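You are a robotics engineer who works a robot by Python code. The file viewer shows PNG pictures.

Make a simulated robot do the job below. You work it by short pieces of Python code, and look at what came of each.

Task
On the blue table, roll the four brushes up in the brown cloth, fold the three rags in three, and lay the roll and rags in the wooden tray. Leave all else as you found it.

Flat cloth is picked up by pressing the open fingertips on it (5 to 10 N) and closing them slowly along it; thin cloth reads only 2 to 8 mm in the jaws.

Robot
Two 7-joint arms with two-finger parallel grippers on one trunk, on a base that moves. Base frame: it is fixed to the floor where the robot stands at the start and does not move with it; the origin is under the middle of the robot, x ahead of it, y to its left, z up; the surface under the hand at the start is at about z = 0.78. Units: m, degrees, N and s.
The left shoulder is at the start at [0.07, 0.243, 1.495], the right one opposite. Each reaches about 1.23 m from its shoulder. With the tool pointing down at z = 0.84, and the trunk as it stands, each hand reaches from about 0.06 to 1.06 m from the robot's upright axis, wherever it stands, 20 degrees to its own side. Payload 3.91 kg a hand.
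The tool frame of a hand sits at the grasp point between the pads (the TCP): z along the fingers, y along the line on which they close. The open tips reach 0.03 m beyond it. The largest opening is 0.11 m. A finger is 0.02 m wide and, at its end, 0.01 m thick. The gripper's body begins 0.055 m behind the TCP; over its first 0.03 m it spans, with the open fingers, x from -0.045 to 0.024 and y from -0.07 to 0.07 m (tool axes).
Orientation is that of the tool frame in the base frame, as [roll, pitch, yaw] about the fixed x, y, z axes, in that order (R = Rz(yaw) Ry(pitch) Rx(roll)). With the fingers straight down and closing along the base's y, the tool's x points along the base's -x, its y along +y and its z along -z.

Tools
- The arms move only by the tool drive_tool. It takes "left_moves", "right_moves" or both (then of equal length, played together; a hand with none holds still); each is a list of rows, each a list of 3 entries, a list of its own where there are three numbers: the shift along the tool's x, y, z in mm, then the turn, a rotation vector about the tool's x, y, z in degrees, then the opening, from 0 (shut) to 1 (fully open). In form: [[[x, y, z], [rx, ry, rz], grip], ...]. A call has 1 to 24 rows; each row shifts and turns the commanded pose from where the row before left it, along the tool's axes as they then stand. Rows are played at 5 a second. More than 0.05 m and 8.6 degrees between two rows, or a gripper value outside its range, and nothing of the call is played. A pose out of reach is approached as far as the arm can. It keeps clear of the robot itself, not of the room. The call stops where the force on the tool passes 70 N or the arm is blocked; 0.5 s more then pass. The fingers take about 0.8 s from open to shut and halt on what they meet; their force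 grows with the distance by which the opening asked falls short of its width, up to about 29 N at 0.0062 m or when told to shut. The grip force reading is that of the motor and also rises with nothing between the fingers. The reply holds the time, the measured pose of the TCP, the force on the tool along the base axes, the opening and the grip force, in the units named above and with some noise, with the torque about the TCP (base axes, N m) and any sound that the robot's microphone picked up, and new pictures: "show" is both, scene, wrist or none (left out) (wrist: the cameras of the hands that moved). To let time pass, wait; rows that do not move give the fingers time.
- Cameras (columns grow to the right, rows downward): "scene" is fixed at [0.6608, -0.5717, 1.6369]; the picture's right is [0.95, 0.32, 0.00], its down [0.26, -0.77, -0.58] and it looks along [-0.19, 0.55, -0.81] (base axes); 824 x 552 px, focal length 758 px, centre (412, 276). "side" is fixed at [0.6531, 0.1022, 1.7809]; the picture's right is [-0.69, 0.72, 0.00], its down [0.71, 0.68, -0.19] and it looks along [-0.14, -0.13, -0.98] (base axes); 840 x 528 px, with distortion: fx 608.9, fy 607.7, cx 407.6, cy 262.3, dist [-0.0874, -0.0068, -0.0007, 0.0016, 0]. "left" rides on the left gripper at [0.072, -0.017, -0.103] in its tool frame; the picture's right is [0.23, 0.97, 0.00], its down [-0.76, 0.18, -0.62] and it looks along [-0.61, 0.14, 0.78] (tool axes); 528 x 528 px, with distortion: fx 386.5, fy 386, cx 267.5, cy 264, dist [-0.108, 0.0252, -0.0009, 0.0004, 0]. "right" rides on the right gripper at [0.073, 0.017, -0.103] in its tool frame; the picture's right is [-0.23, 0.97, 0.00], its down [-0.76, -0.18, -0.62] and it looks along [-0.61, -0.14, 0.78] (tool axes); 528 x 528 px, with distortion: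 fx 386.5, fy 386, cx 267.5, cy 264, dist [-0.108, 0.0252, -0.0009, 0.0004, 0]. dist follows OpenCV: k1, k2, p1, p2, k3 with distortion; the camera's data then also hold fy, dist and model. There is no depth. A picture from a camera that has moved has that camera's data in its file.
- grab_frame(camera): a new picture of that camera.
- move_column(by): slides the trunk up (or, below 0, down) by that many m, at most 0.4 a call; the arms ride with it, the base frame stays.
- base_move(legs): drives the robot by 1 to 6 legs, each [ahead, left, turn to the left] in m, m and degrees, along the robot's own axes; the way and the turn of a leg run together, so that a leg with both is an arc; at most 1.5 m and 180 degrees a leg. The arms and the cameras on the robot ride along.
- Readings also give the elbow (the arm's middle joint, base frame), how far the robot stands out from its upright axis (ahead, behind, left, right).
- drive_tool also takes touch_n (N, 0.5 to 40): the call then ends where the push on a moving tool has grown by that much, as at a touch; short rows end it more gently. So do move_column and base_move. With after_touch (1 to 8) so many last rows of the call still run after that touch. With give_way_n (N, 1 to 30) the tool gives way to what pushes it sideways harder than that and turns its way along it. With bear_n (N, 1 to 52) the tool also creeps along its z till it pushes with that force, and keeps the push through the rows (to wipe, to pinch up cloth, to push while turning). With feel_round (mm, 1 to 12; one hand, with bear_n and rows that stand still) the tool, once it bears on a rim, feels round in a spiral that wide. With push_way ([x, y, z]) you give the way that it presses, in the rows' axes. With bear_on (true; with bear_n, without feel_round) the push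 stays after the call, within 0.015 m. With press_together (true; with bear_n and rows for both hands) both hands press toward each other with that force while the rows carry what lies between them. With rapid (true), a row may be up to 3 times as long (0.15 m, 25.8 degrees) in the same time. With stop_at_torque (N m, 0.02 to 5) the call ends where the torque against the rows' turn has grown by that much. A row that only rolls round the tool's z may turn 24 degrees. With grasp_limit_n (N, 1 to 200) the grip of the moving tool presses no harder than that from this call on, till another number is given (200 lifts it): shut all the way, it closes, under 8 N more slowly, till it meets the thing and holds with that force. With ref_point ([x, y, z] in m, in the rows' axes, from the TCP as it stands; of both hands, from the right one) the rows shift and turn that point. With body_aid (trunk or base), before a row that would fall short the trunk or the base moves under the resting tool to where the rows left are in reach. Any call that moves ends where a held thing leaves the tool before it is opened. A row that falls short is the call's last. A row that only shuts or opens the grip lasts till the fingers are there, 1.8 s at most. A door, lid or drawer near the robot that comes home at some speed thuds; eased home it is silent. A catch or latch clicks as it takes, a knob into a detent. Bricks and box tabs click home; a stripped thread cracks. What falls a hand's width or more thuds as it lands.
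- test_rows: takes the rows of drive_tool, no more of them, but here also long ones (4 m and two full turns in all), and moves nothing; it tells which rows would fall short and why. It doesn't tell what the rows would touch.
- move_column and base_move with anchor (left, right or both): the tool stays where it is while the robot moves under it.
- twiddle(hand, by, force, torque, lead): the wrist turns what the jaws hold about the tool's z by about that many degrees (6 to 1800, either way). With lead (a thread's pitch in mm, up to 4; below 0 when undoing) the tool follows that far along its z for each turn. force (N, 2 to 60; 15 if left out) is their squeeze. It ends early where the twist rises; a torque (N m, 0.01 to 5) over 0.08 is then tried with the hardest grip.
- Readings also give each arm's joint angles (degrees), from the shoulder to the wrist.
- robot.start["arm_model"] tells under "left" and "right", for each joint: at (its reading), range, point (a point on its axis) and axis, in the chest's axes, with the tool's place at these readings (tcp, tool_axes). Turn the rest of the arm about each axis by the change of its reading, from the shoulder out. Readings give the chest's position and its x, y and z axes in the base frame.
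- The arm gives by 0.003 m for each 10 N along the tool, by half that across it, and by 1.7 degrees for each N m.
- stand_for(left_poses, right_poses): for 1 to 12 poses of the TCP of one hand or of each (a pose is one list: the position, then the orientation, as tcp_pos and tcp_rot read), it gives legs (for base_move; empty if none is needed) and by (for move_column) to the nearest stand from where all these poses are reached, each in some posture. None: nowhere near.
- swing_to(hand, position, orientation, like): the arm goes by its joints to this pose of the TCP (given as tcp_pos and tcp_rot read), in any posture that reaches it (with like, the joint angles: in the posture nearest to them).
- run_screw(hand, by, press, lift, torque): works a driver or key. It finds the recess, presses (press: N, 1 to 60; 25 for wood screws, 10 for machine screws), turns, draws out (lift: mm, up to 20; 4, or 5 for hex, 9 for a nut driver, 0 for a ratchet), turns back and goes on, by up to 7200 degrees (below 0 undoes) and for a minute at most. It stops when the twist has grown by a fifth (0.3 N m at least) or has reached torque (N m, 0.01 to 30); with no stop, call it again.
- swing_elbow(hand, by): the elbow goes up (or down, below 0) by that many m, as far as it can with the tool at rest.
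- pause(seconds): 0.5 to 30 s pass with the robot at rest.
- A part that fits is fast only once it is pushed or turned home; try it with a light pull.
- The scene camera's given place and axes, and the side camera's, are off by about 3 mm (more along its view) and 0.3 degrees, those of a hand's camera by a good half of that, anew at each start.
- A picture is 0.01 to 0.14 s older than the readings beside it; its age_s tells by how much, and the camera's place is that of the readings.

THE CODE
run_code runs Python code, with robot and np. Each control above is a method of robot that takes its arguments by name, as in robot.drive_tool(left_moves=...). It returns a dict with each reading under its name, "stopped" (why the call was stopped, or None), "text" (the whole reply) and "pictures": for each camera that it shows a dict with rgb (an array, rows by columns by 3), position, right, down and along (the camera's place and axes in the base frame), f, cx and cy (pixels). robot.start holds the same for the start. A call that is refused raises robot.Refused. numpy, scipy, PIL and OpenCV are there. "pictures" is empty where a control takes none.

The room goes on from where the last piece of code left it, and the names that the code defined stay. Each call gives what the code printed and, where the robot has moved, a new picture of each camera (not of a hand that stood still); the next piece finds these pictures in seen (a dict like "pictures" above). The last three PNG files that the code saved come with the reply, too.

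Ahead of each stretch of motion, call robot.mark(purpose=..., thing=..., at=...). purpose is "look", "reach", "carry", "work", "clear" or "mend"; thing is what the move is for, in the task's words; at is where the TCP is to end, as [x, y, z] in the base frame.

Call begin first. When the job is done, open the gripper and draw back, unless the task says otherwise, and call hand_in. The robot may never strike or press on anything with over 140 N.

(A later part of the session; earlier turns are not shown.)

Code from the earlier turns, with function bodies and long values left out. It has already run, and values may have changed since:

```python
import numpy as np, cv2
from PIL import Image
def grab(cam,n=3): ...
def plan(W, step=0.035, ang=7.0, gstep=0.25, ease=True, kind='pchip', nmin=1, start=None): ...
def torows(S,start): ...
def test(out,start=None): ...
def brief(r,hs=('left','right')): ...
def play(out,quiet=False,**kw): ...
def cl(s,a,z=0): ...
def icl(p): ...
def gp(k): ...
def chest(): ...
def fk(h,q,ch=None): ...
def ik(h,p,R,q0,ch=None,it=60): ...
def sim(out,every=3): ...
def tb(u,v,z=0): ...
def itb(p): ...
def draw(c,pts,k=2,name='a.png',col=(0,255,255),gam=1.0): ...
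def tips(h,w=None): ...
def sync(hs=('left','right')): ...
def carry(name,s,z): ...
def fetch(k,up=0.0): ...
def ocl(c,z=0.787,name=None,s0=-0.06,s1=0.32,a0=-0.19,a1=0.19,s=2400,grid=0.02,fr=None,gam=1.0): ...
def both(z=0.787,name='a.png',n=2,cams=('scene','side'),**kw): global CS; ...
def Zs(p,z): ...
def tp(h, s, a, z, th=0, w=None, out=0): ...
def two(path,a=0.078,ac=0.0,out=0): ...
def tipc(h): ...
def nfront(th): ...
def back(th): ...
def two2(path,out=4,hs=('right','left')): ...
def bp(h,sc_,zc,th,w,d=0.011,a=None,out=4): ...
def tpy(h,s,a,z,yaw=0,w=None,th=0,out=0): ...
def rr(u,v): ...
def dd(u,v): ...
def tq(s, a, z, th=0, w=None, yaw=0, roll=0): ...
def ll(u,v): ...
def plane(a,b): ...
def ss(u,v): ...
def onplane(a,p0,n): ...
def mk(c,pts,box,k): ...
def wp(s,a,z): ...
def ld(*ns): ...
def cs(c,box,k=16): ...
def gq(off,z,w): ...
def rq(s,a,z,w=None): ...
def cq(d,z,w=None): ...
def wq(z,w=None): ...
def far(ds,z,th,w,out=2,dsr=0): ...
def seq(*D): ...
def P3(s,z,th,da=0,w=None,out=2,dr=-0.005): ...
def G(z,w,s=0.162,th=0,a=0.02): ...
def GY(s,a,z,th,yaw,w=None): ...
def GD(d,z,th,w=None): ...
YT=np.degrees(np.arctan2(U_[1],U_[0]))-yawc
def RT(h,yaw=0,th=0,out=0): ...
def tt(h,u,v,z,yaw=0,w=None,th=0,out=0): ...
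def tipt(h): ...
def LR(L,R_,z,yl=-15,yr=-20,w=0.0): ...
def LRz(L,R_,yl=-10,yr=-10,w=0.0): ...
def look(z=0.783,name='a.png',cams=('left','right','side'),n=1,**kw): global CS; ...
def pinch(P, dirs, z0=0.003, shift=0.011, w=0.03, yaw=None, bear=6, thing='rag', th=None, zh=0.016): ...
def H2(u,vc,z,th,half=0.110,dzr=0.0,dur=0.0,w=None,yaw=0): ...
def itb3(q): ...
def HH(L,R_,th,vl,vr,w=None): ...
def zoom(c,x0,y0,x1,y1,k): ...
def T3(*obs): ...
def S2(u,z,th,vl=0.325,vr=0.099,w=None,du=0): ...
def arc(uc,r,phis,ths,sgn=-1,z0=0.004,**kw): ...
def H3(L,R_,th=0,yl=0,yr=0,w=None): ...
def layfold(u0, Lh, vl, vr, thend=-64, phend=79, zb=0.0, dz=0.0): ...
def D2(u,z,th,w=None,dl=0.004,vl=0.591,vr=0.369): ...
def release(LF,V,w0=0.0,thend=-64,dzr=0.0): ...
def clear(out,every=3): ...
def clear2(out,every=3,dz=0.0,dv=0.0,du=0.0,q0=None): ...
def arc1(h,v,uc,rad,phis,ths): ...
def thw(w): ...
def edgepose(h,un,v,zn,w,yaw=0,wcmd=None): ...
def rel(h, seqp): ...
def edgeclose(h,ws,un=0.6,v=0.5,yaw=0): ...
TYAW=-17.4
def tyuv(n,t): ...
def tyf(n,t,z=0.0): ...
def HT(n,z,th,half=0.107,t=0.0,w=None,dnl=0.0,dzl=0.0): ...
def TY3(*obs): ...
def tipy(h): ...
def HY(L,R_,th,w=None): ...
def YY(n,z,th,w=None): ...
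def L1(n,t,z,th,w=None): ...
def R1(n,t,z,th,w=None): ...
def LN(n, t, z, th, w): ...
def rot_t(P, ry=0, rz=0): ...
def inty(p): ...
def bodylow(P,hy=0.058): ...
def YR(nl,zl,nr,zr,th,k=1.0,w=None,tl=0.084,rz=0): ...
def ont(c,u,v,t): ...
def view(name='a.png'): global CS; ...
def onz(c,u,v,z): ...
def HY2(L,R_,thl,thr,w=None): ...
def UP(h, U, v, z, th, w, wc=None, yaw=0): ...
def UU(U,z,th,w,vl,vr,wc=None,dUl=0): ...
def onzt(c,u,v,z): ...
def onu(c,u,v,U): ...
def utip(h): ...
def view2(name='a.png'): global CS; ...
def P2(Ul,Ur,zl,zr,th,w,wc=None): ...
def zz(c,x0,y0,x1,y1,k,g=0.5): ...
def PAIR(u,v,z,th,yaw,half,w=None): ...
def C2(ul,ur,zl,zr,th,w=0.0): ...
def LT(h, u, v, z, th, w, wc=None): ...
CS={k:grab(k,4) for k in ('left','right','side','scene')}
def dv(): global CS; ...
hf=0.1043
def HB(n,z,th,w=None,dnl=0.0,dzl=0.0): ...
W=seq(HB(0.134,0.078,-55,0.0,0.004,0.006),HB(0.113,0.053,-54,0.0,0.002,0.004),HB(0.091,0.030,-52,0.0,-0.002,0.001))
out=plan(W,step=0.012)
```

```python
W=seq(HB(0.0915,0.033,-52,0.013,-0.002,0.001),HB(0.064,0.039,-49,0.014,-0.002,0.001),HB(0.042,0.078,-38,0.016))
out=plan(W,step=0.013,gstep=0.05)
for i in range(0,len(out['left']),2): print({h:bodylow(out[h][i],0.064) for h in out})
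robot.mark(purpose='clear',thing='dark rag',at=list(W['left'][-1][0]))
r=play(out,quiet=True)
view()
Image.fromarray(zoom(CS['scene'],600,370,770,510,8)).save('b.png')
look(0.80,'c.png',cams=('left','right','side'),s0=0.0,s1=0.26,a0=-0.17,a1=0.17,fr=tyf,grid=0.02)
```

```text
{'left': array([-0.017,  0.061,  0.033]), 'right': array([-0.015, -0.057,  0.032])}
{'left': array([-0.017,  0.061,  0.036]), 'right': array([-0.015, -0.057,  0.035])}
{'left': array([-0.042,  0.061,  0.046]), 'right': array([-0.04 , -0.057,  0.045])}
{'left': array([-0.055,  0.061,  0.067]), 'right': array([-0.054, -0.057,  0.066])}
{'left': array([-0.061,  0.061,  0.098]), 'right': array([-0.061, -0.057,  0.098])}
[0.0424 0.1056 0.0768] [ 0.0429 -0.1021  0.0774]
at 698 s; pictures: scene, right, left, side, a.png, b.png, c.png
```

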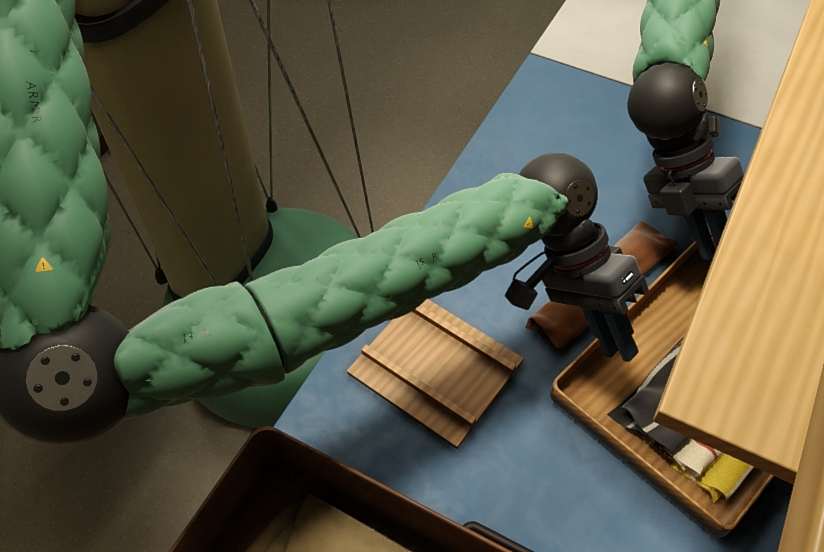

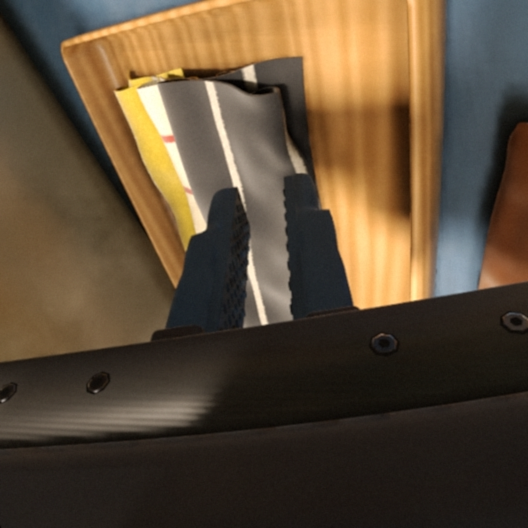

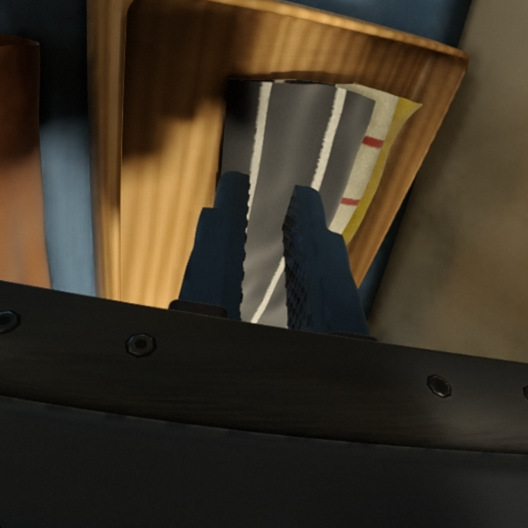

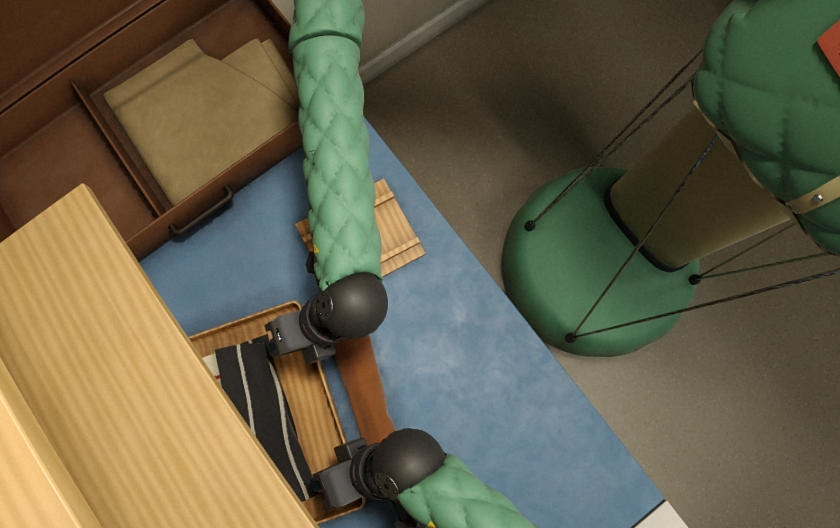

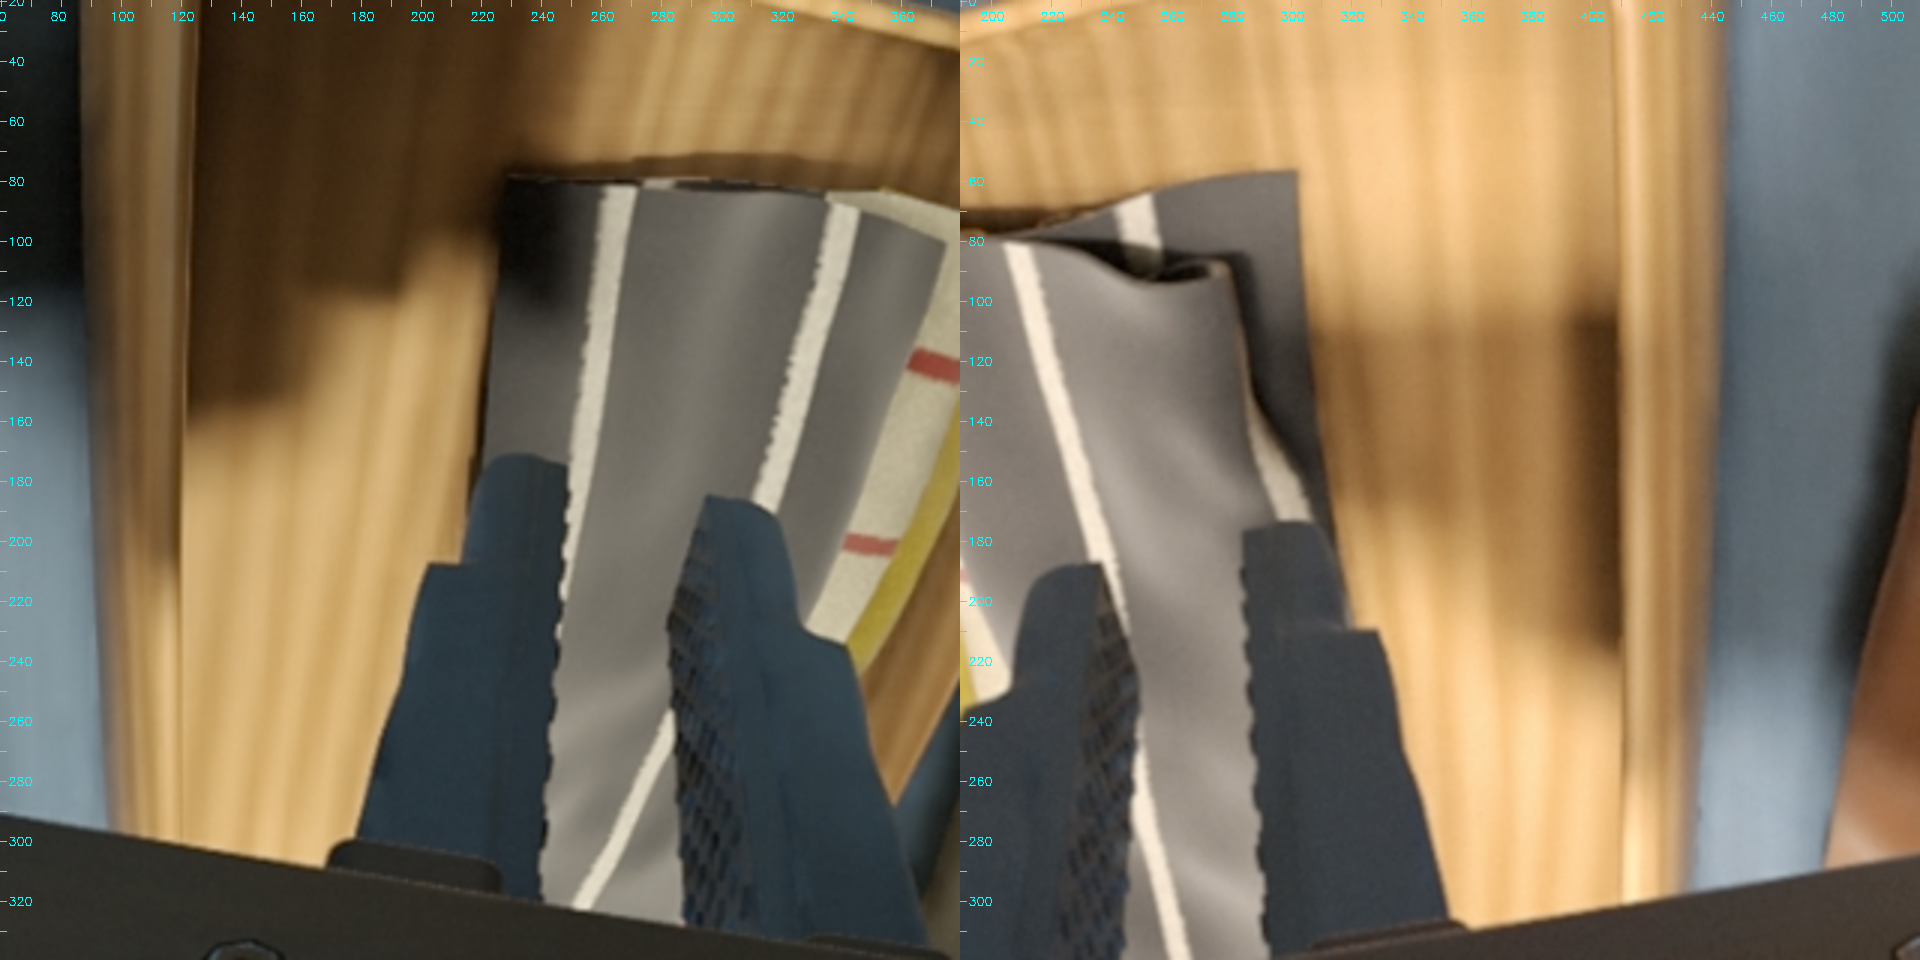

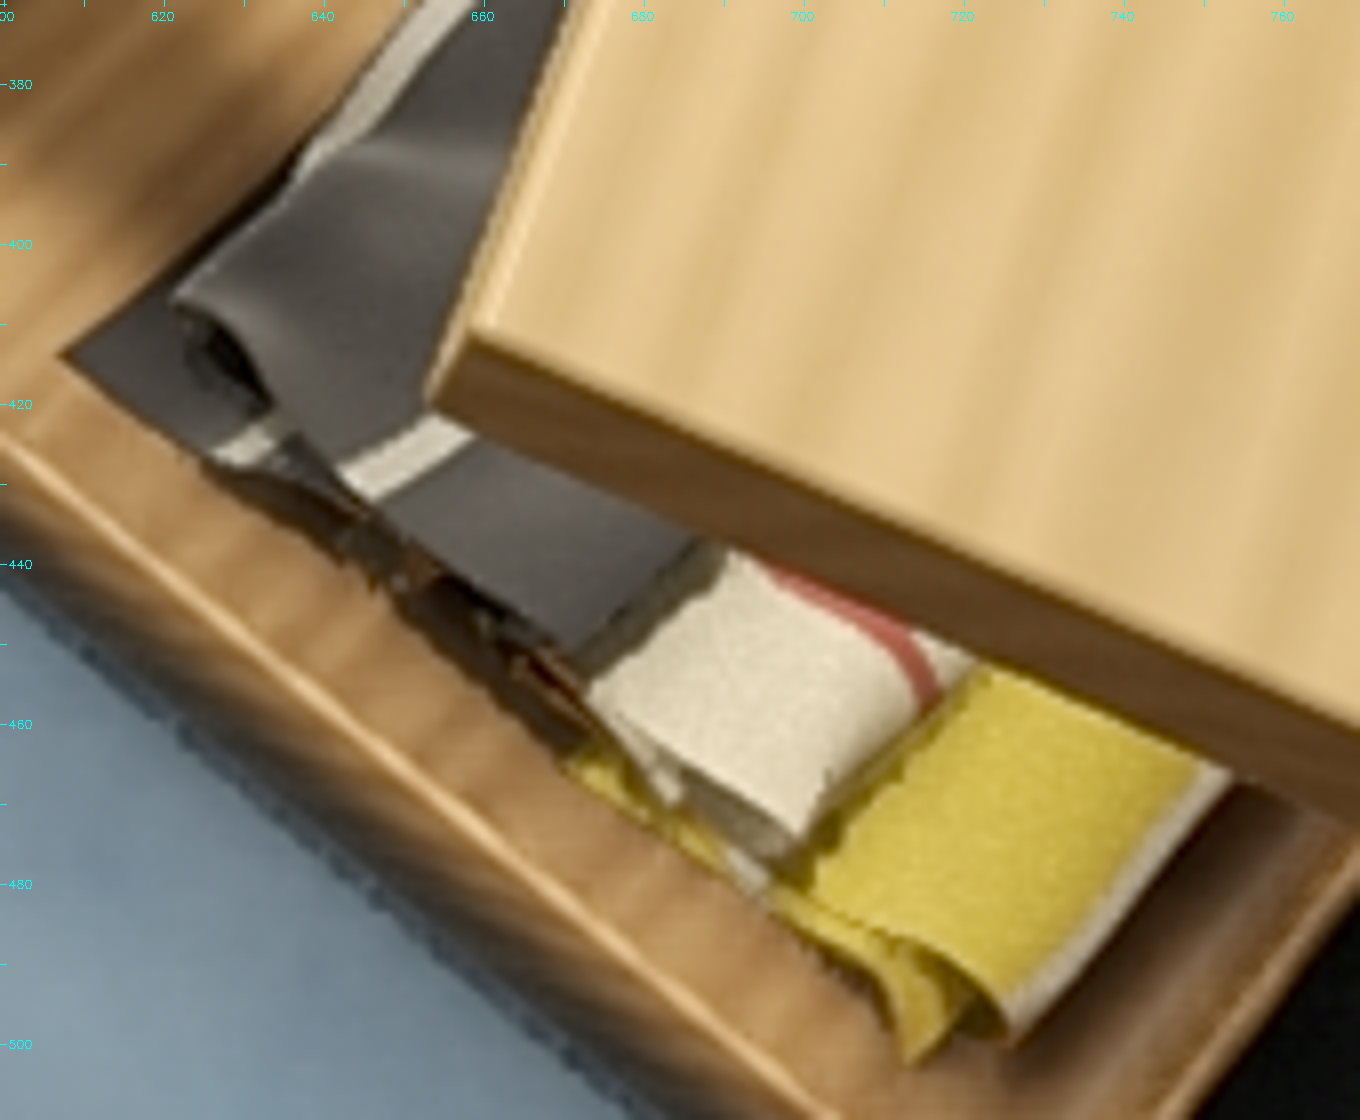

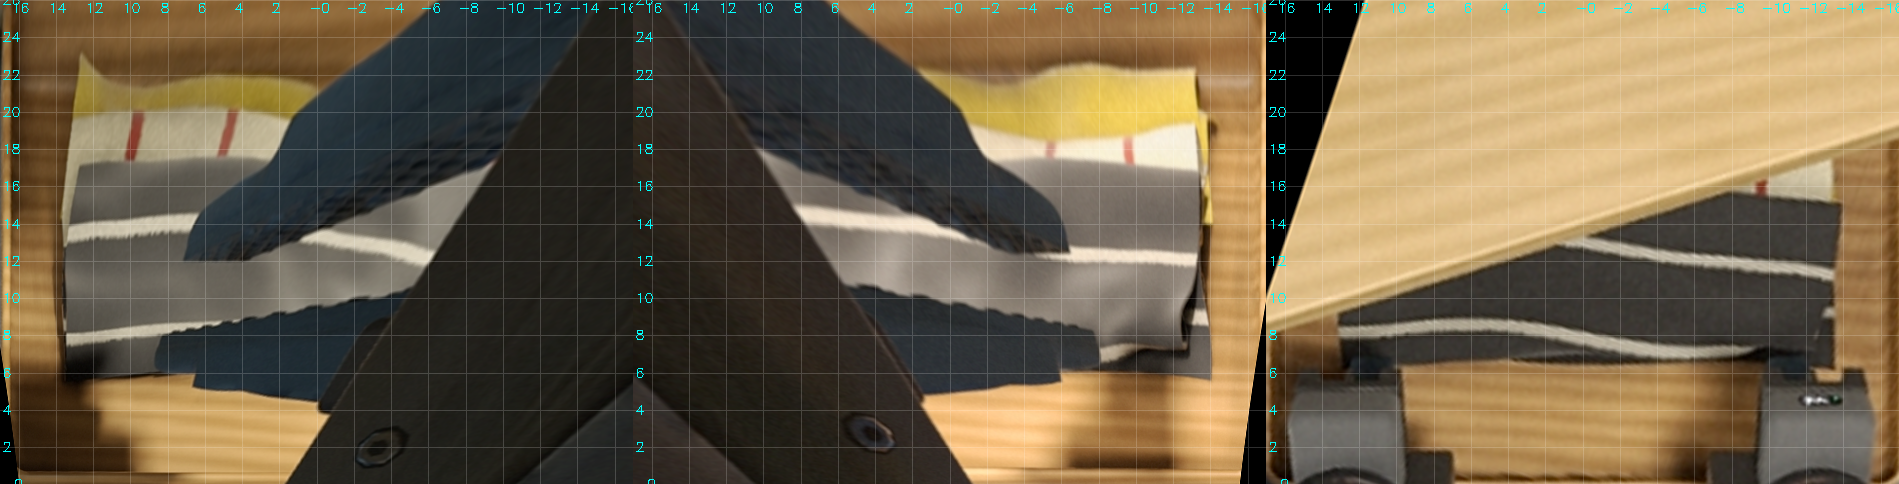

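```python
S=CS['side']
for px in [(362,321),(368,335),(384,395),(386,415),(399,441),(411,470),(330,327),(341,378),(355,422),(373,480)]:
    print(px,onz(S,*px,0.010))
print(inty(cl(0.245,0.02,0.0)))
CS={k:grab(k,3) for k in ('left','right','side','scene')}
Image.fromarray(np.vstack([np.hstack([ocl(CS[k],z,s0=-0.11,s1=0.09,a0=-0.19,a1=0.19,s=2400,fr=tyf,gam=0.8,grid=0.02) for k in ks]) for ks,z in ((('left','right'),0.79),(('side','scene'),0.79))])).save('a.png')
```

```text
(362, 321) [-0.089 -0.104  0.01 ]
(368, 335) [-0.091 -0.079  0.01 ]
(384, 395) [-0.084  0.02   0.01 ]
(386, 415) [-0.076  0.051  0.01 ]
(399, 441) [-0.082  0.096  0.01 ]
(411, 470) [-0.085  0.144  0.01 ]
(330, 327) [-0.037 -0.112  0.01 ]
(341, 378) [-0.028 -0.029  0.01 ]
(355, 422) [-0.026  0.045  0.01 ]
(373, 480) [-0.023  0.139  0.01 ]
[-0.0591529   0.03255795  0.        ]
at 698 s; pictures: a.png
```

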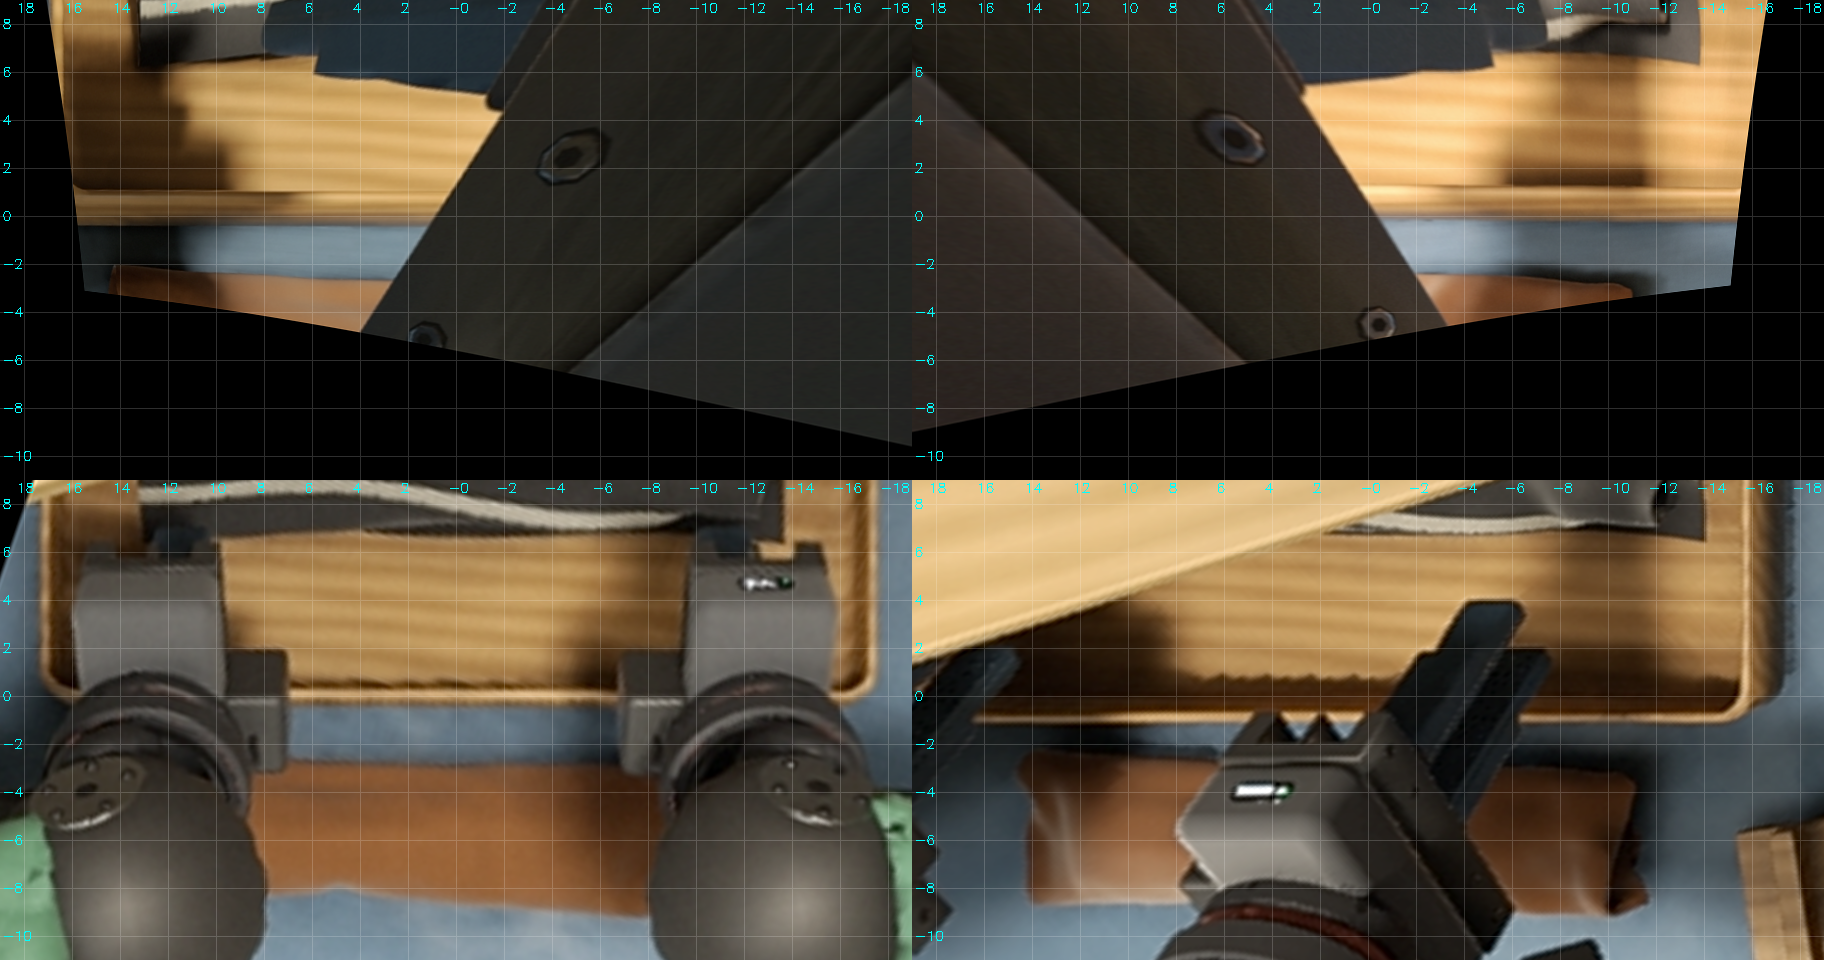

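```python
YW=TYAW-YT if abs(TYAW)>12 and False else TYAW
def RR(n,t,z,th=0,w=None,dy=0.0): return tt('right',*tyuv(n,t),z,yaw=TYAW+dy,th=th,w=w)
def LL(n,t,z,th=0,w=None,out=0): return tt('left',*tyuv(n,t),z,yaw=TYAW,th=th,w=w,out=out)
p,R,_=RR(0,0,0); print('closing dir',inty(p+R.apply([0,0.1,0]))-inty(p))
p,R,_=LL(0,0.23,0.07,out=30); print('left cam',inty(p+R.apply([0.072,-0.017,-0.103])))
tg=0.032
W={'left':[LL(0.02,0.16,0.095,-25,0.04,10),LL(0.0,0.215,0.085,-12,0.08,24),LL(-0.005,0.235,0.075,-8,0.10,30)],
   'right':[RR(0.005,-0.06,0.095,-24,0.04),RR(-0.045,0.015,0.075,-6,0.066,-1.5),RR(-0.054,tg,0.042,0,0.068,-2)]}
out=plan(W,step=0.03); print(len(out['left']))
W3={'right':W['right']+[RR(-0.054,tg,0.003,0,0.068,-2),RR(-0.05,tg,0.045,5,0.016,-2),RR(0.015,0.02,0.043,20,0.016),RR(0.046,0.017,0.018,15,0.016),RR(0.04,0.017,0.014,0,0.016)]}
clear2({'left':out['left']},every=3); o3=plan(W3,step=0.03); clear2(o3,every=2); test(out); test(o3)
```

```text
closing dir [-1.00000000e-01 -5.10335889e-17  0.00000000e+00]
left cam [-0.017       0.35885383  0.14918138]
8
left 0 elb [0.53  0.742 1.226] wr [0.7   0.307 1.045] dmin 0.125 s 0.975 [  71.   29. -103.   97.   35.  -52.  -18.] 0.0
left 3 elb [0.516 0.793 1.273] wr [0.761 0.406 1.073] dmin 0.065 s 0.95 [  76.   35. -106.   93.   73.  -43.  -46.] 0.0
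left 6 elb [0.492 0.816 1.247] wr [0.814 0.488 1.049] dmin 0.059 s 0.825 [  72.   38. -100.   84.  103.  -48.  -74.] 0.0
left 7 elb [0.489 0.817 1.241] wr [0.82  0.497 1.044] dmin 0.062 s 0.8 [ 71.  38. -99.  83. 105. -49. -77.] 0.0
right 0 elb [ 0.355 -0.317  1.082] wr [0.632 0.099 1.047] dmin 0.178 s 1.0 [ 40.  43. -66. 110.  19. -82. -10.] 0.0
right 2 elb [ 0.383 -0.284  1.073] wr [0.654 0.137 1.079] dmin 0.144 s 1.0 [ 42.  39. -64. 108.  33. -89. -12.] 0.0
right 4 elb [ 0.406 -0.233  1.052] wr [0.68  0.186 1.078] dmin 0.122 s 1.0 [ 42.  32. -63. 104.  42. -94. -12.] 0.0
right 6 elb [ 0.409 -0.199  1.032] wr [0.705 0.205 1.035] dmin 0.129 s 1.0 [ 41.  28. -63.  97.  48. -93. -14.] 0.0
right 8 elb [ 0.407 -0.195  1.028] wr [0.71  0.203 1.021] dmin 0.138 s 1.0 [ 40.  28. -63.  95.  49. -92. -15.] 0.0
right 10 elb [ 0.425 -0.187  1.04 ] wr [0.762 0.183 1.041] dmin 0.097 s 1.0 [ 42.  27. -60.  90.  59. -97. -19.] 0.0
right 12 elb [ 0.454 -0.163  1.057] wr [0.847 0.147 1.025] dmin 0.105 s 0.825 [ 46.  24. -58.  76.  66. -99. -30.] 0.0
right 14 elb [ 0.448 -0.172  1.055] wr [0.828 0.151 1.013] dmin 0.117 s 0.85 [ 46.  25. -60.  78.  58. -92. -29.] 0.0
right 16 elb [ 0.436 -0.189  1.052] wr [0.79  0.163 1.014] dmin 0.12 s 0.95 [ 44.  27. -62.  84.  50. -88. -25.] 0.0
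every row is in reach
right hand would fall short: row 7, 8, 10 (row 7: the arm would meet the other arm; short by 0.019 m and 2.0 degrees; another posture of the arm reaches the last pose; with body_aid the robot looks for a place from which the rows are in reach)
at 698 s; pictures: scene, side
```

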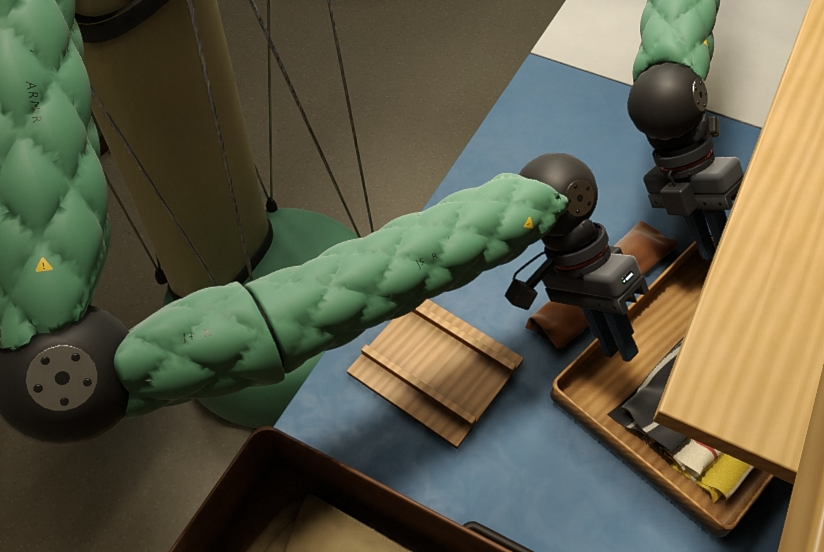

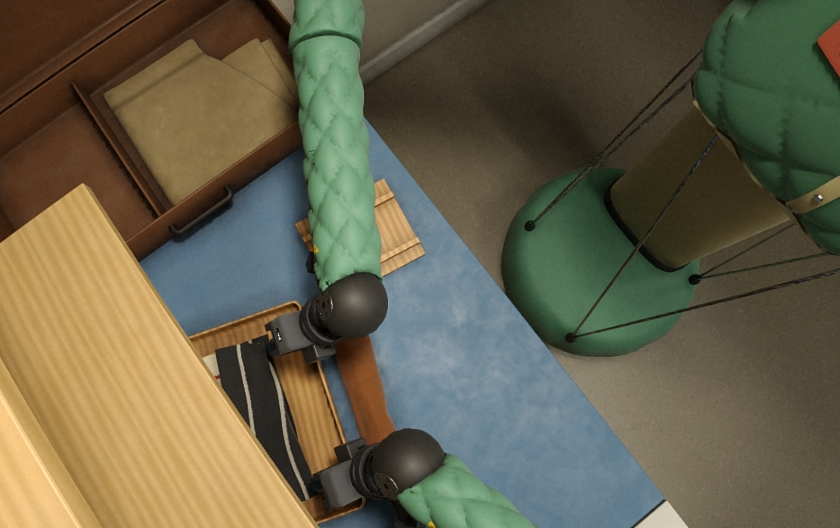

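```python
def LL(n,t,z,th=0,w=None,out=0,dy=0): return tt('left',*tyuv(n,t),z,yaw=TYAW+dy,th=th,w=w,out=out)
W['left']=[LL(0.008,0.155,0.088,-33,0.04,10,3),LL(-0.025,0.21,0.075,-24,0.08,24,8),LL(-0.035,0.235,0.062,-18,0.10,30,10)]
out=plan(W,step=0.03); print(len(out['left']))
clear2({'left':out['left']},every=2); test(out)
p,R,_=W['left'][-1]; print('left cam',inty(p+R.apply([0.072,-0.017,-0.103])), bodylow(W['left'][-1],0.07), [inty(p+R.apply([0,y,0.03])).round(3) for y in(-0.06,0.06)])
```

```text
8
left 0 elb [0.525 0.746 1.218] wr [0.69  0.309 1.038] dmin 0.137 s 0.975 [  70.   29. -103.   97.   31.  -52.  -16.] 0.0
left 2 elb [0.501 0.8   1.24 ] wr [0.698 0.381 1.05 ] dmin 0.123 s 1.0 [  71.   36. -104.  100.   42.  -43.  -22.] 0.0
left 4 elb [0.483 0.833 1.259] wr [0.712 0.444 1.044] dmin 0.118 s 0.975 [  73.   40. -106.   99.   58.  -34.  -33.] 0.0
left 6 elb [0.471 0.851 1.269] wr [0.733 0.499 1.028] dmin 0.115 s 0.9 [  74.   42. -109.   95.   83.  -29.  -52.] 0.0
left 7 elb [0.468 0.854 1.265] wr [0.739 0.51  1.023] dmin 0.115 s 0.9 [  73.   43. -108.   94.   89.  -29.  -57.] 0.0
every row is in reach
left cam [-0.09739423  0.35483982  0.13205268] [-0.13   0.282  0.099] [array([-0.091,  0.225,  0.043]), array([0.021, 0.245, 0.081])]
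at 698 s; pictures: scene, side
```

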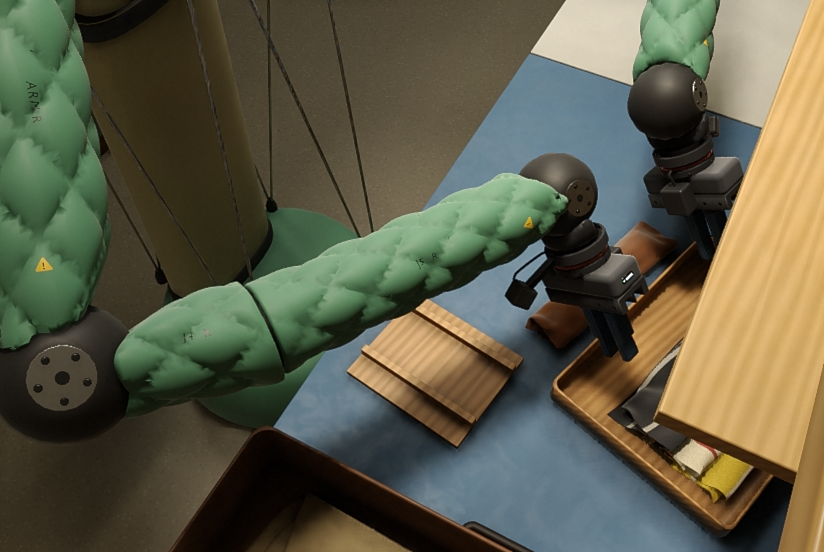

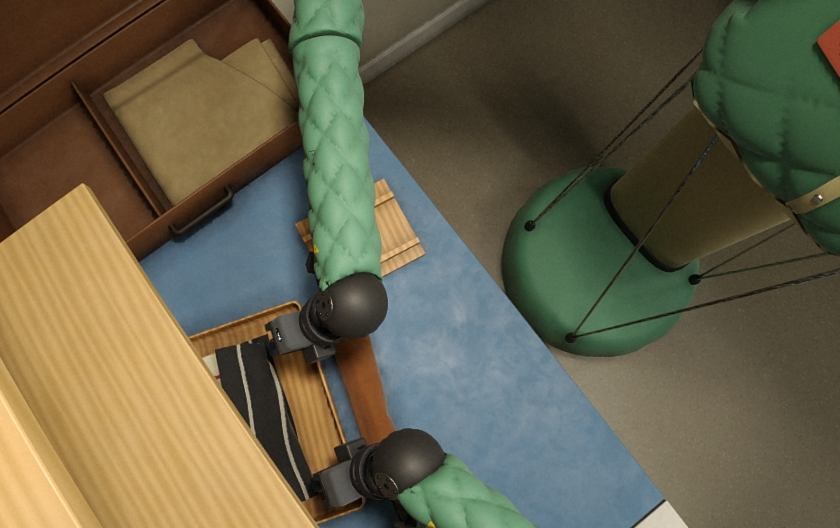

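```python
robot.mark(purpose='reach',thing='roll',at=list(W['right'][-1][0]))
r=play(out)
print(tipy('right'))
CS={k:grab(k,3) for k in ('left','right','side','scene')}
Image.fromarray(np.hstack([zz(CS['left'],100,40,420,330,3,0.6),zz(CS['right'],100,0,420,290,3,0.6)])).save('a.png')
Image.fromarray(np.vstack([np.hstack([ocl(CS[k],z,s0=-0.11,s1=0.09,a0=-0.19,a1=0.19,s=2400,fr=tyf,gam=0.8,grid=0.02) for k in ks]) for ks,z in ((('left','right'),0.79),(('side','scene'),0.79))])).save('b.png')
```

```text
err left [ 1.1 -0.5 -1. ] 0.32
  err right [ 0.4 -0.7  0.4] 0.36
t 700.8 stopped: None
  left pos [0.8343, 0.2776, 0.8657] rot [159.7, 28.5, 63.5] F [0.3, 0.1, 0.8] w 0.1 gf 0.1 elb [0.597, 0.773, 1.269] q [73.9, 43.3, -108.2, 95.4, 86.8, -29.2, -54.1]
  right pos [0.7288, 0.0879, 0.8524] rot [179.7, -0.2, -118.7] F [-0.1, 0.7, 0.0] w 0.0683 gf 0.0 elb [0.369, -0.268, 1.036] q [40.7, 29.0, -62.4, 98.8, 48.4, -94.3, -12.6]
  > left joints allow a turn about the tool's z of: [110.0, -230.0]
  > right joints allow a turn about the tool's z of: [230.0, -170.0]
[-0.0535  0.0314  0.0424]
at 701 s; pictures: scene, right, left, side, a.png, b.png
```

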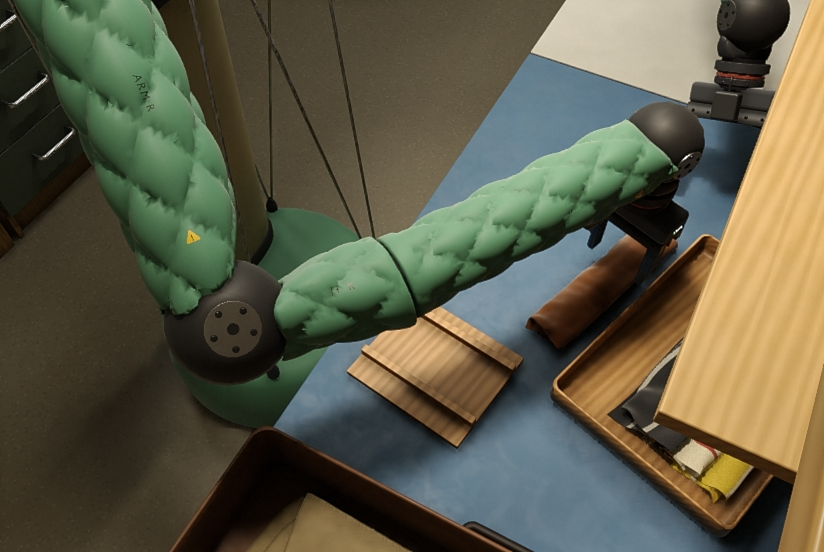

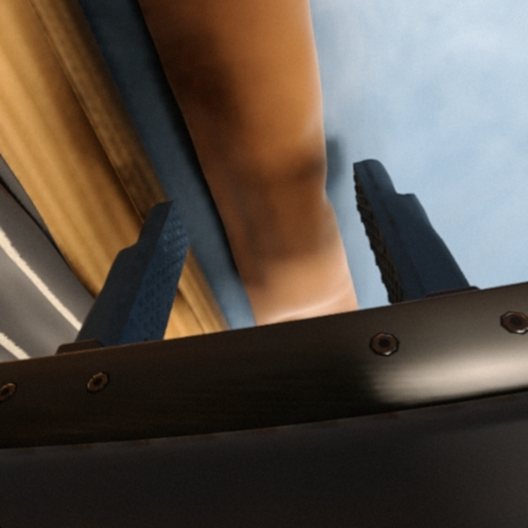

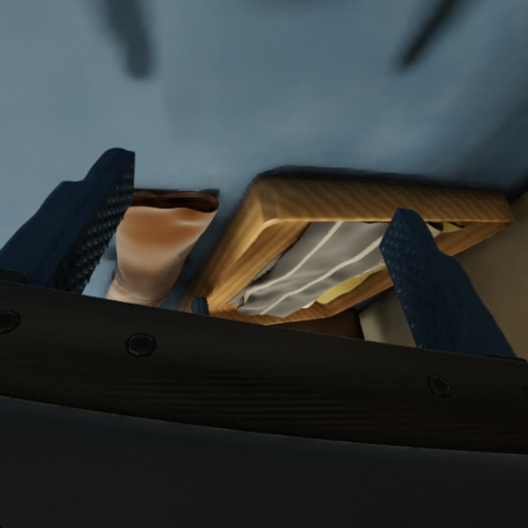

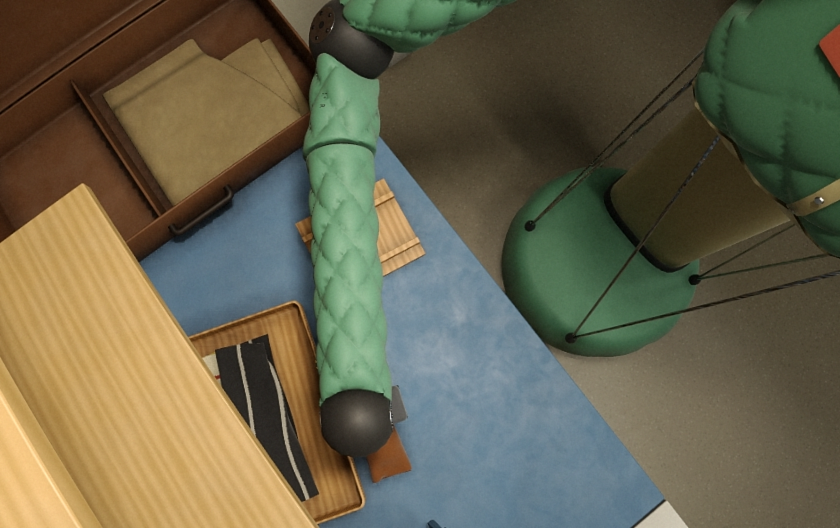

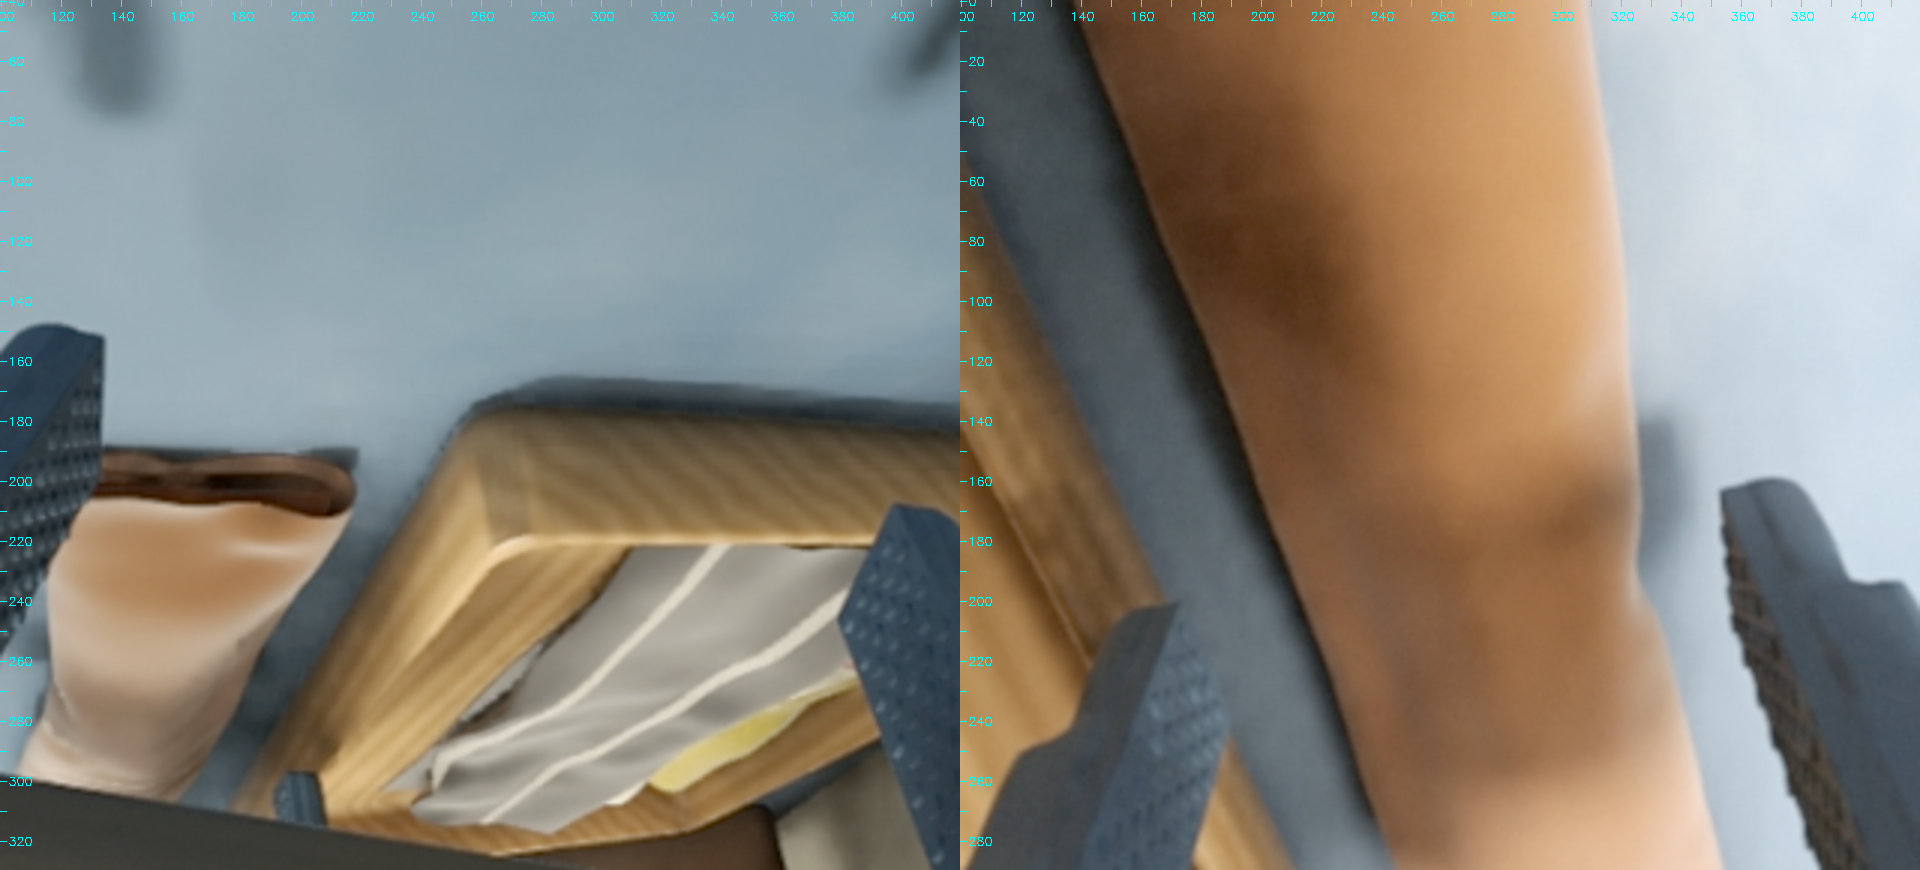

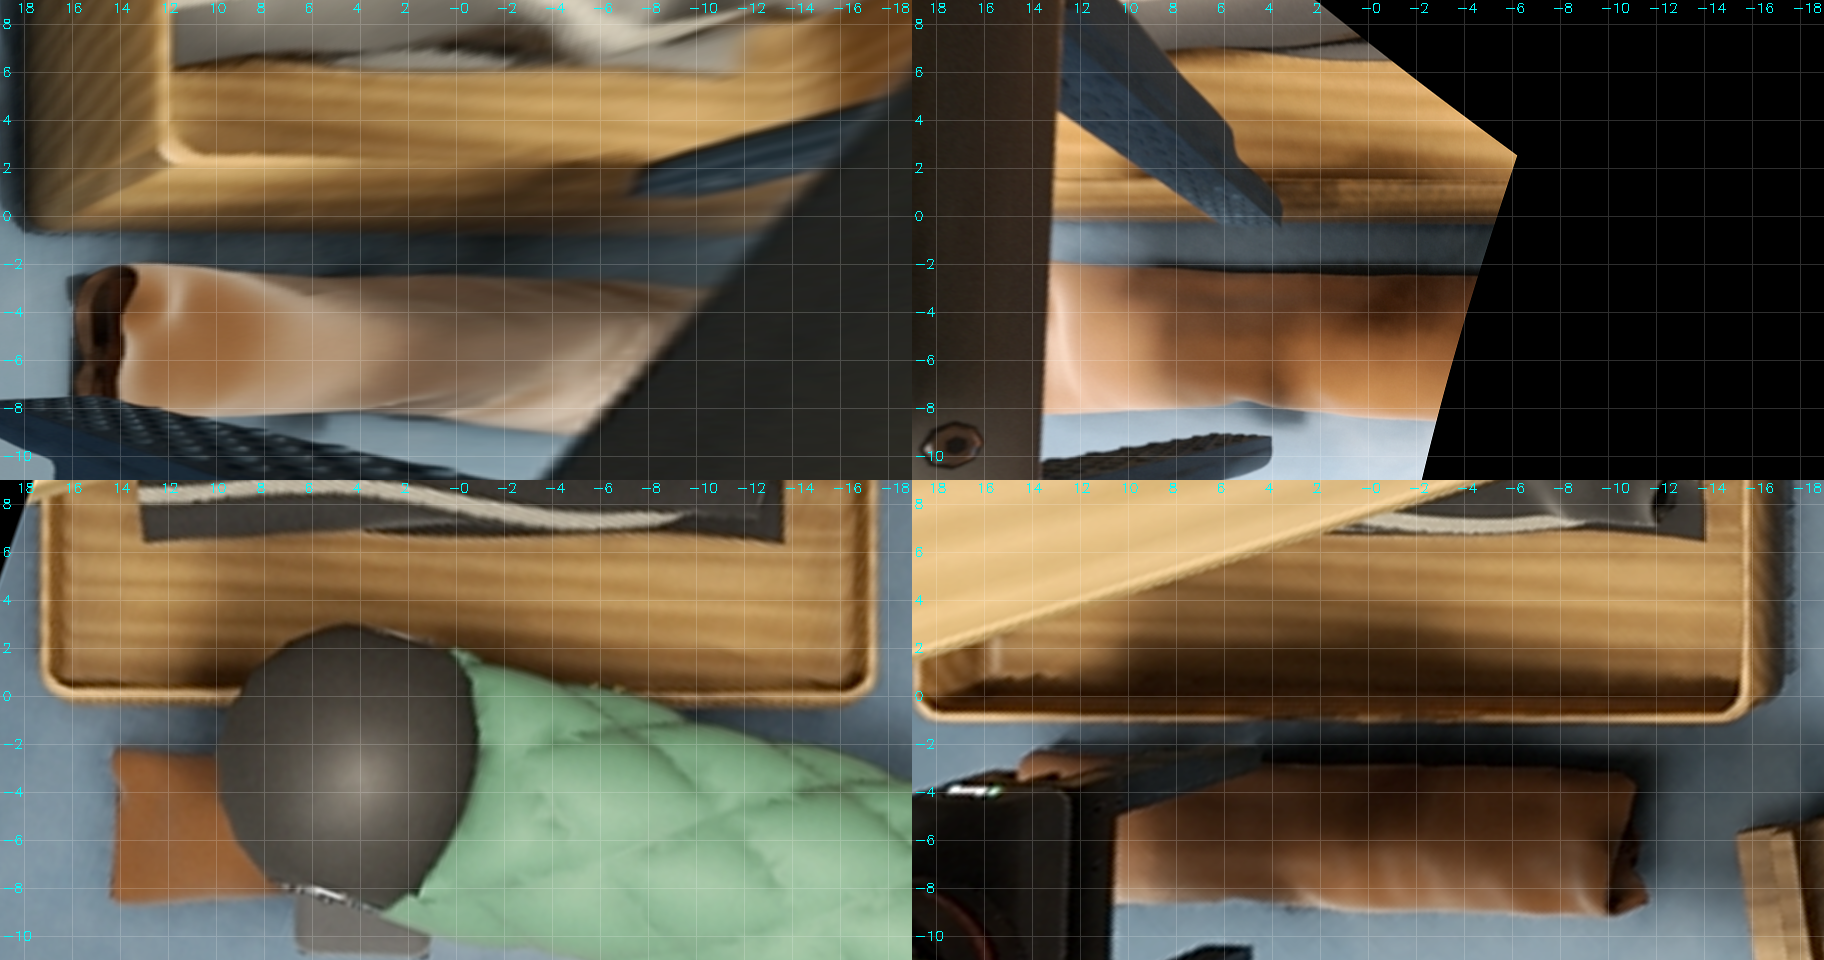

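```python
robot.mark(purpose='reach',thing='roll',at=list(RR(-0.053,tg,0.0025,0,0.068,-2)[0]))
W={'right':[RR(-0.053,tg,0.0025,0,0.068,-2)]}
r=play(plan(W,step=0.012),quiet=True); print(tipy('right'),r['right_contact_force'])
robot.mark(purpose='work',thing='roll',at=list(RR(-0.053,tg,0.007,0,0.03,-2)[0]))
W={'right':[RR(-0.053,tg,0.0025,0,0.052,-2),RR(-0.053,tg,0.007,0,0.030,-2)]}
r=play(plan(W,gstep=0.04,ease=False))
def rv(name='a.png'):
    global CS
    CS={k:grab(k,3) for k in ('left','right','scene')}
    a=np.hstack([zz(CS['left'],90,140,350,335,3,0.6),zz(CS['right'],110,0,410,293,2,0.6)[:585],zz(CS['scene'],500,230,690,425,3,0.6)])
    Image.fromarray(a).save(name)
rv()
```

```text
[-0.0521  0.0314  0.0026] [-0.3, 0.1, 0.1]
  err right [ 0.5 -0.5  0.1] 0.42
t 705.3 stopped: None
  right pos [0.7298, 0.0877, 0.8171] rot [179.9, -0.4, -118.8] F [0.0, 0.3, -0.2] w 0.0289 gf 0.8 elb [0.363, -0.261, 1.026] q [39.4, 28.3, -63.4, 95.9, 46.7, -91.6, -13.8]
  > right joints allow a turn about the tool's z of: [230.0, -170.0]
at 706 s; pictures: scene, right, side, a.png
```

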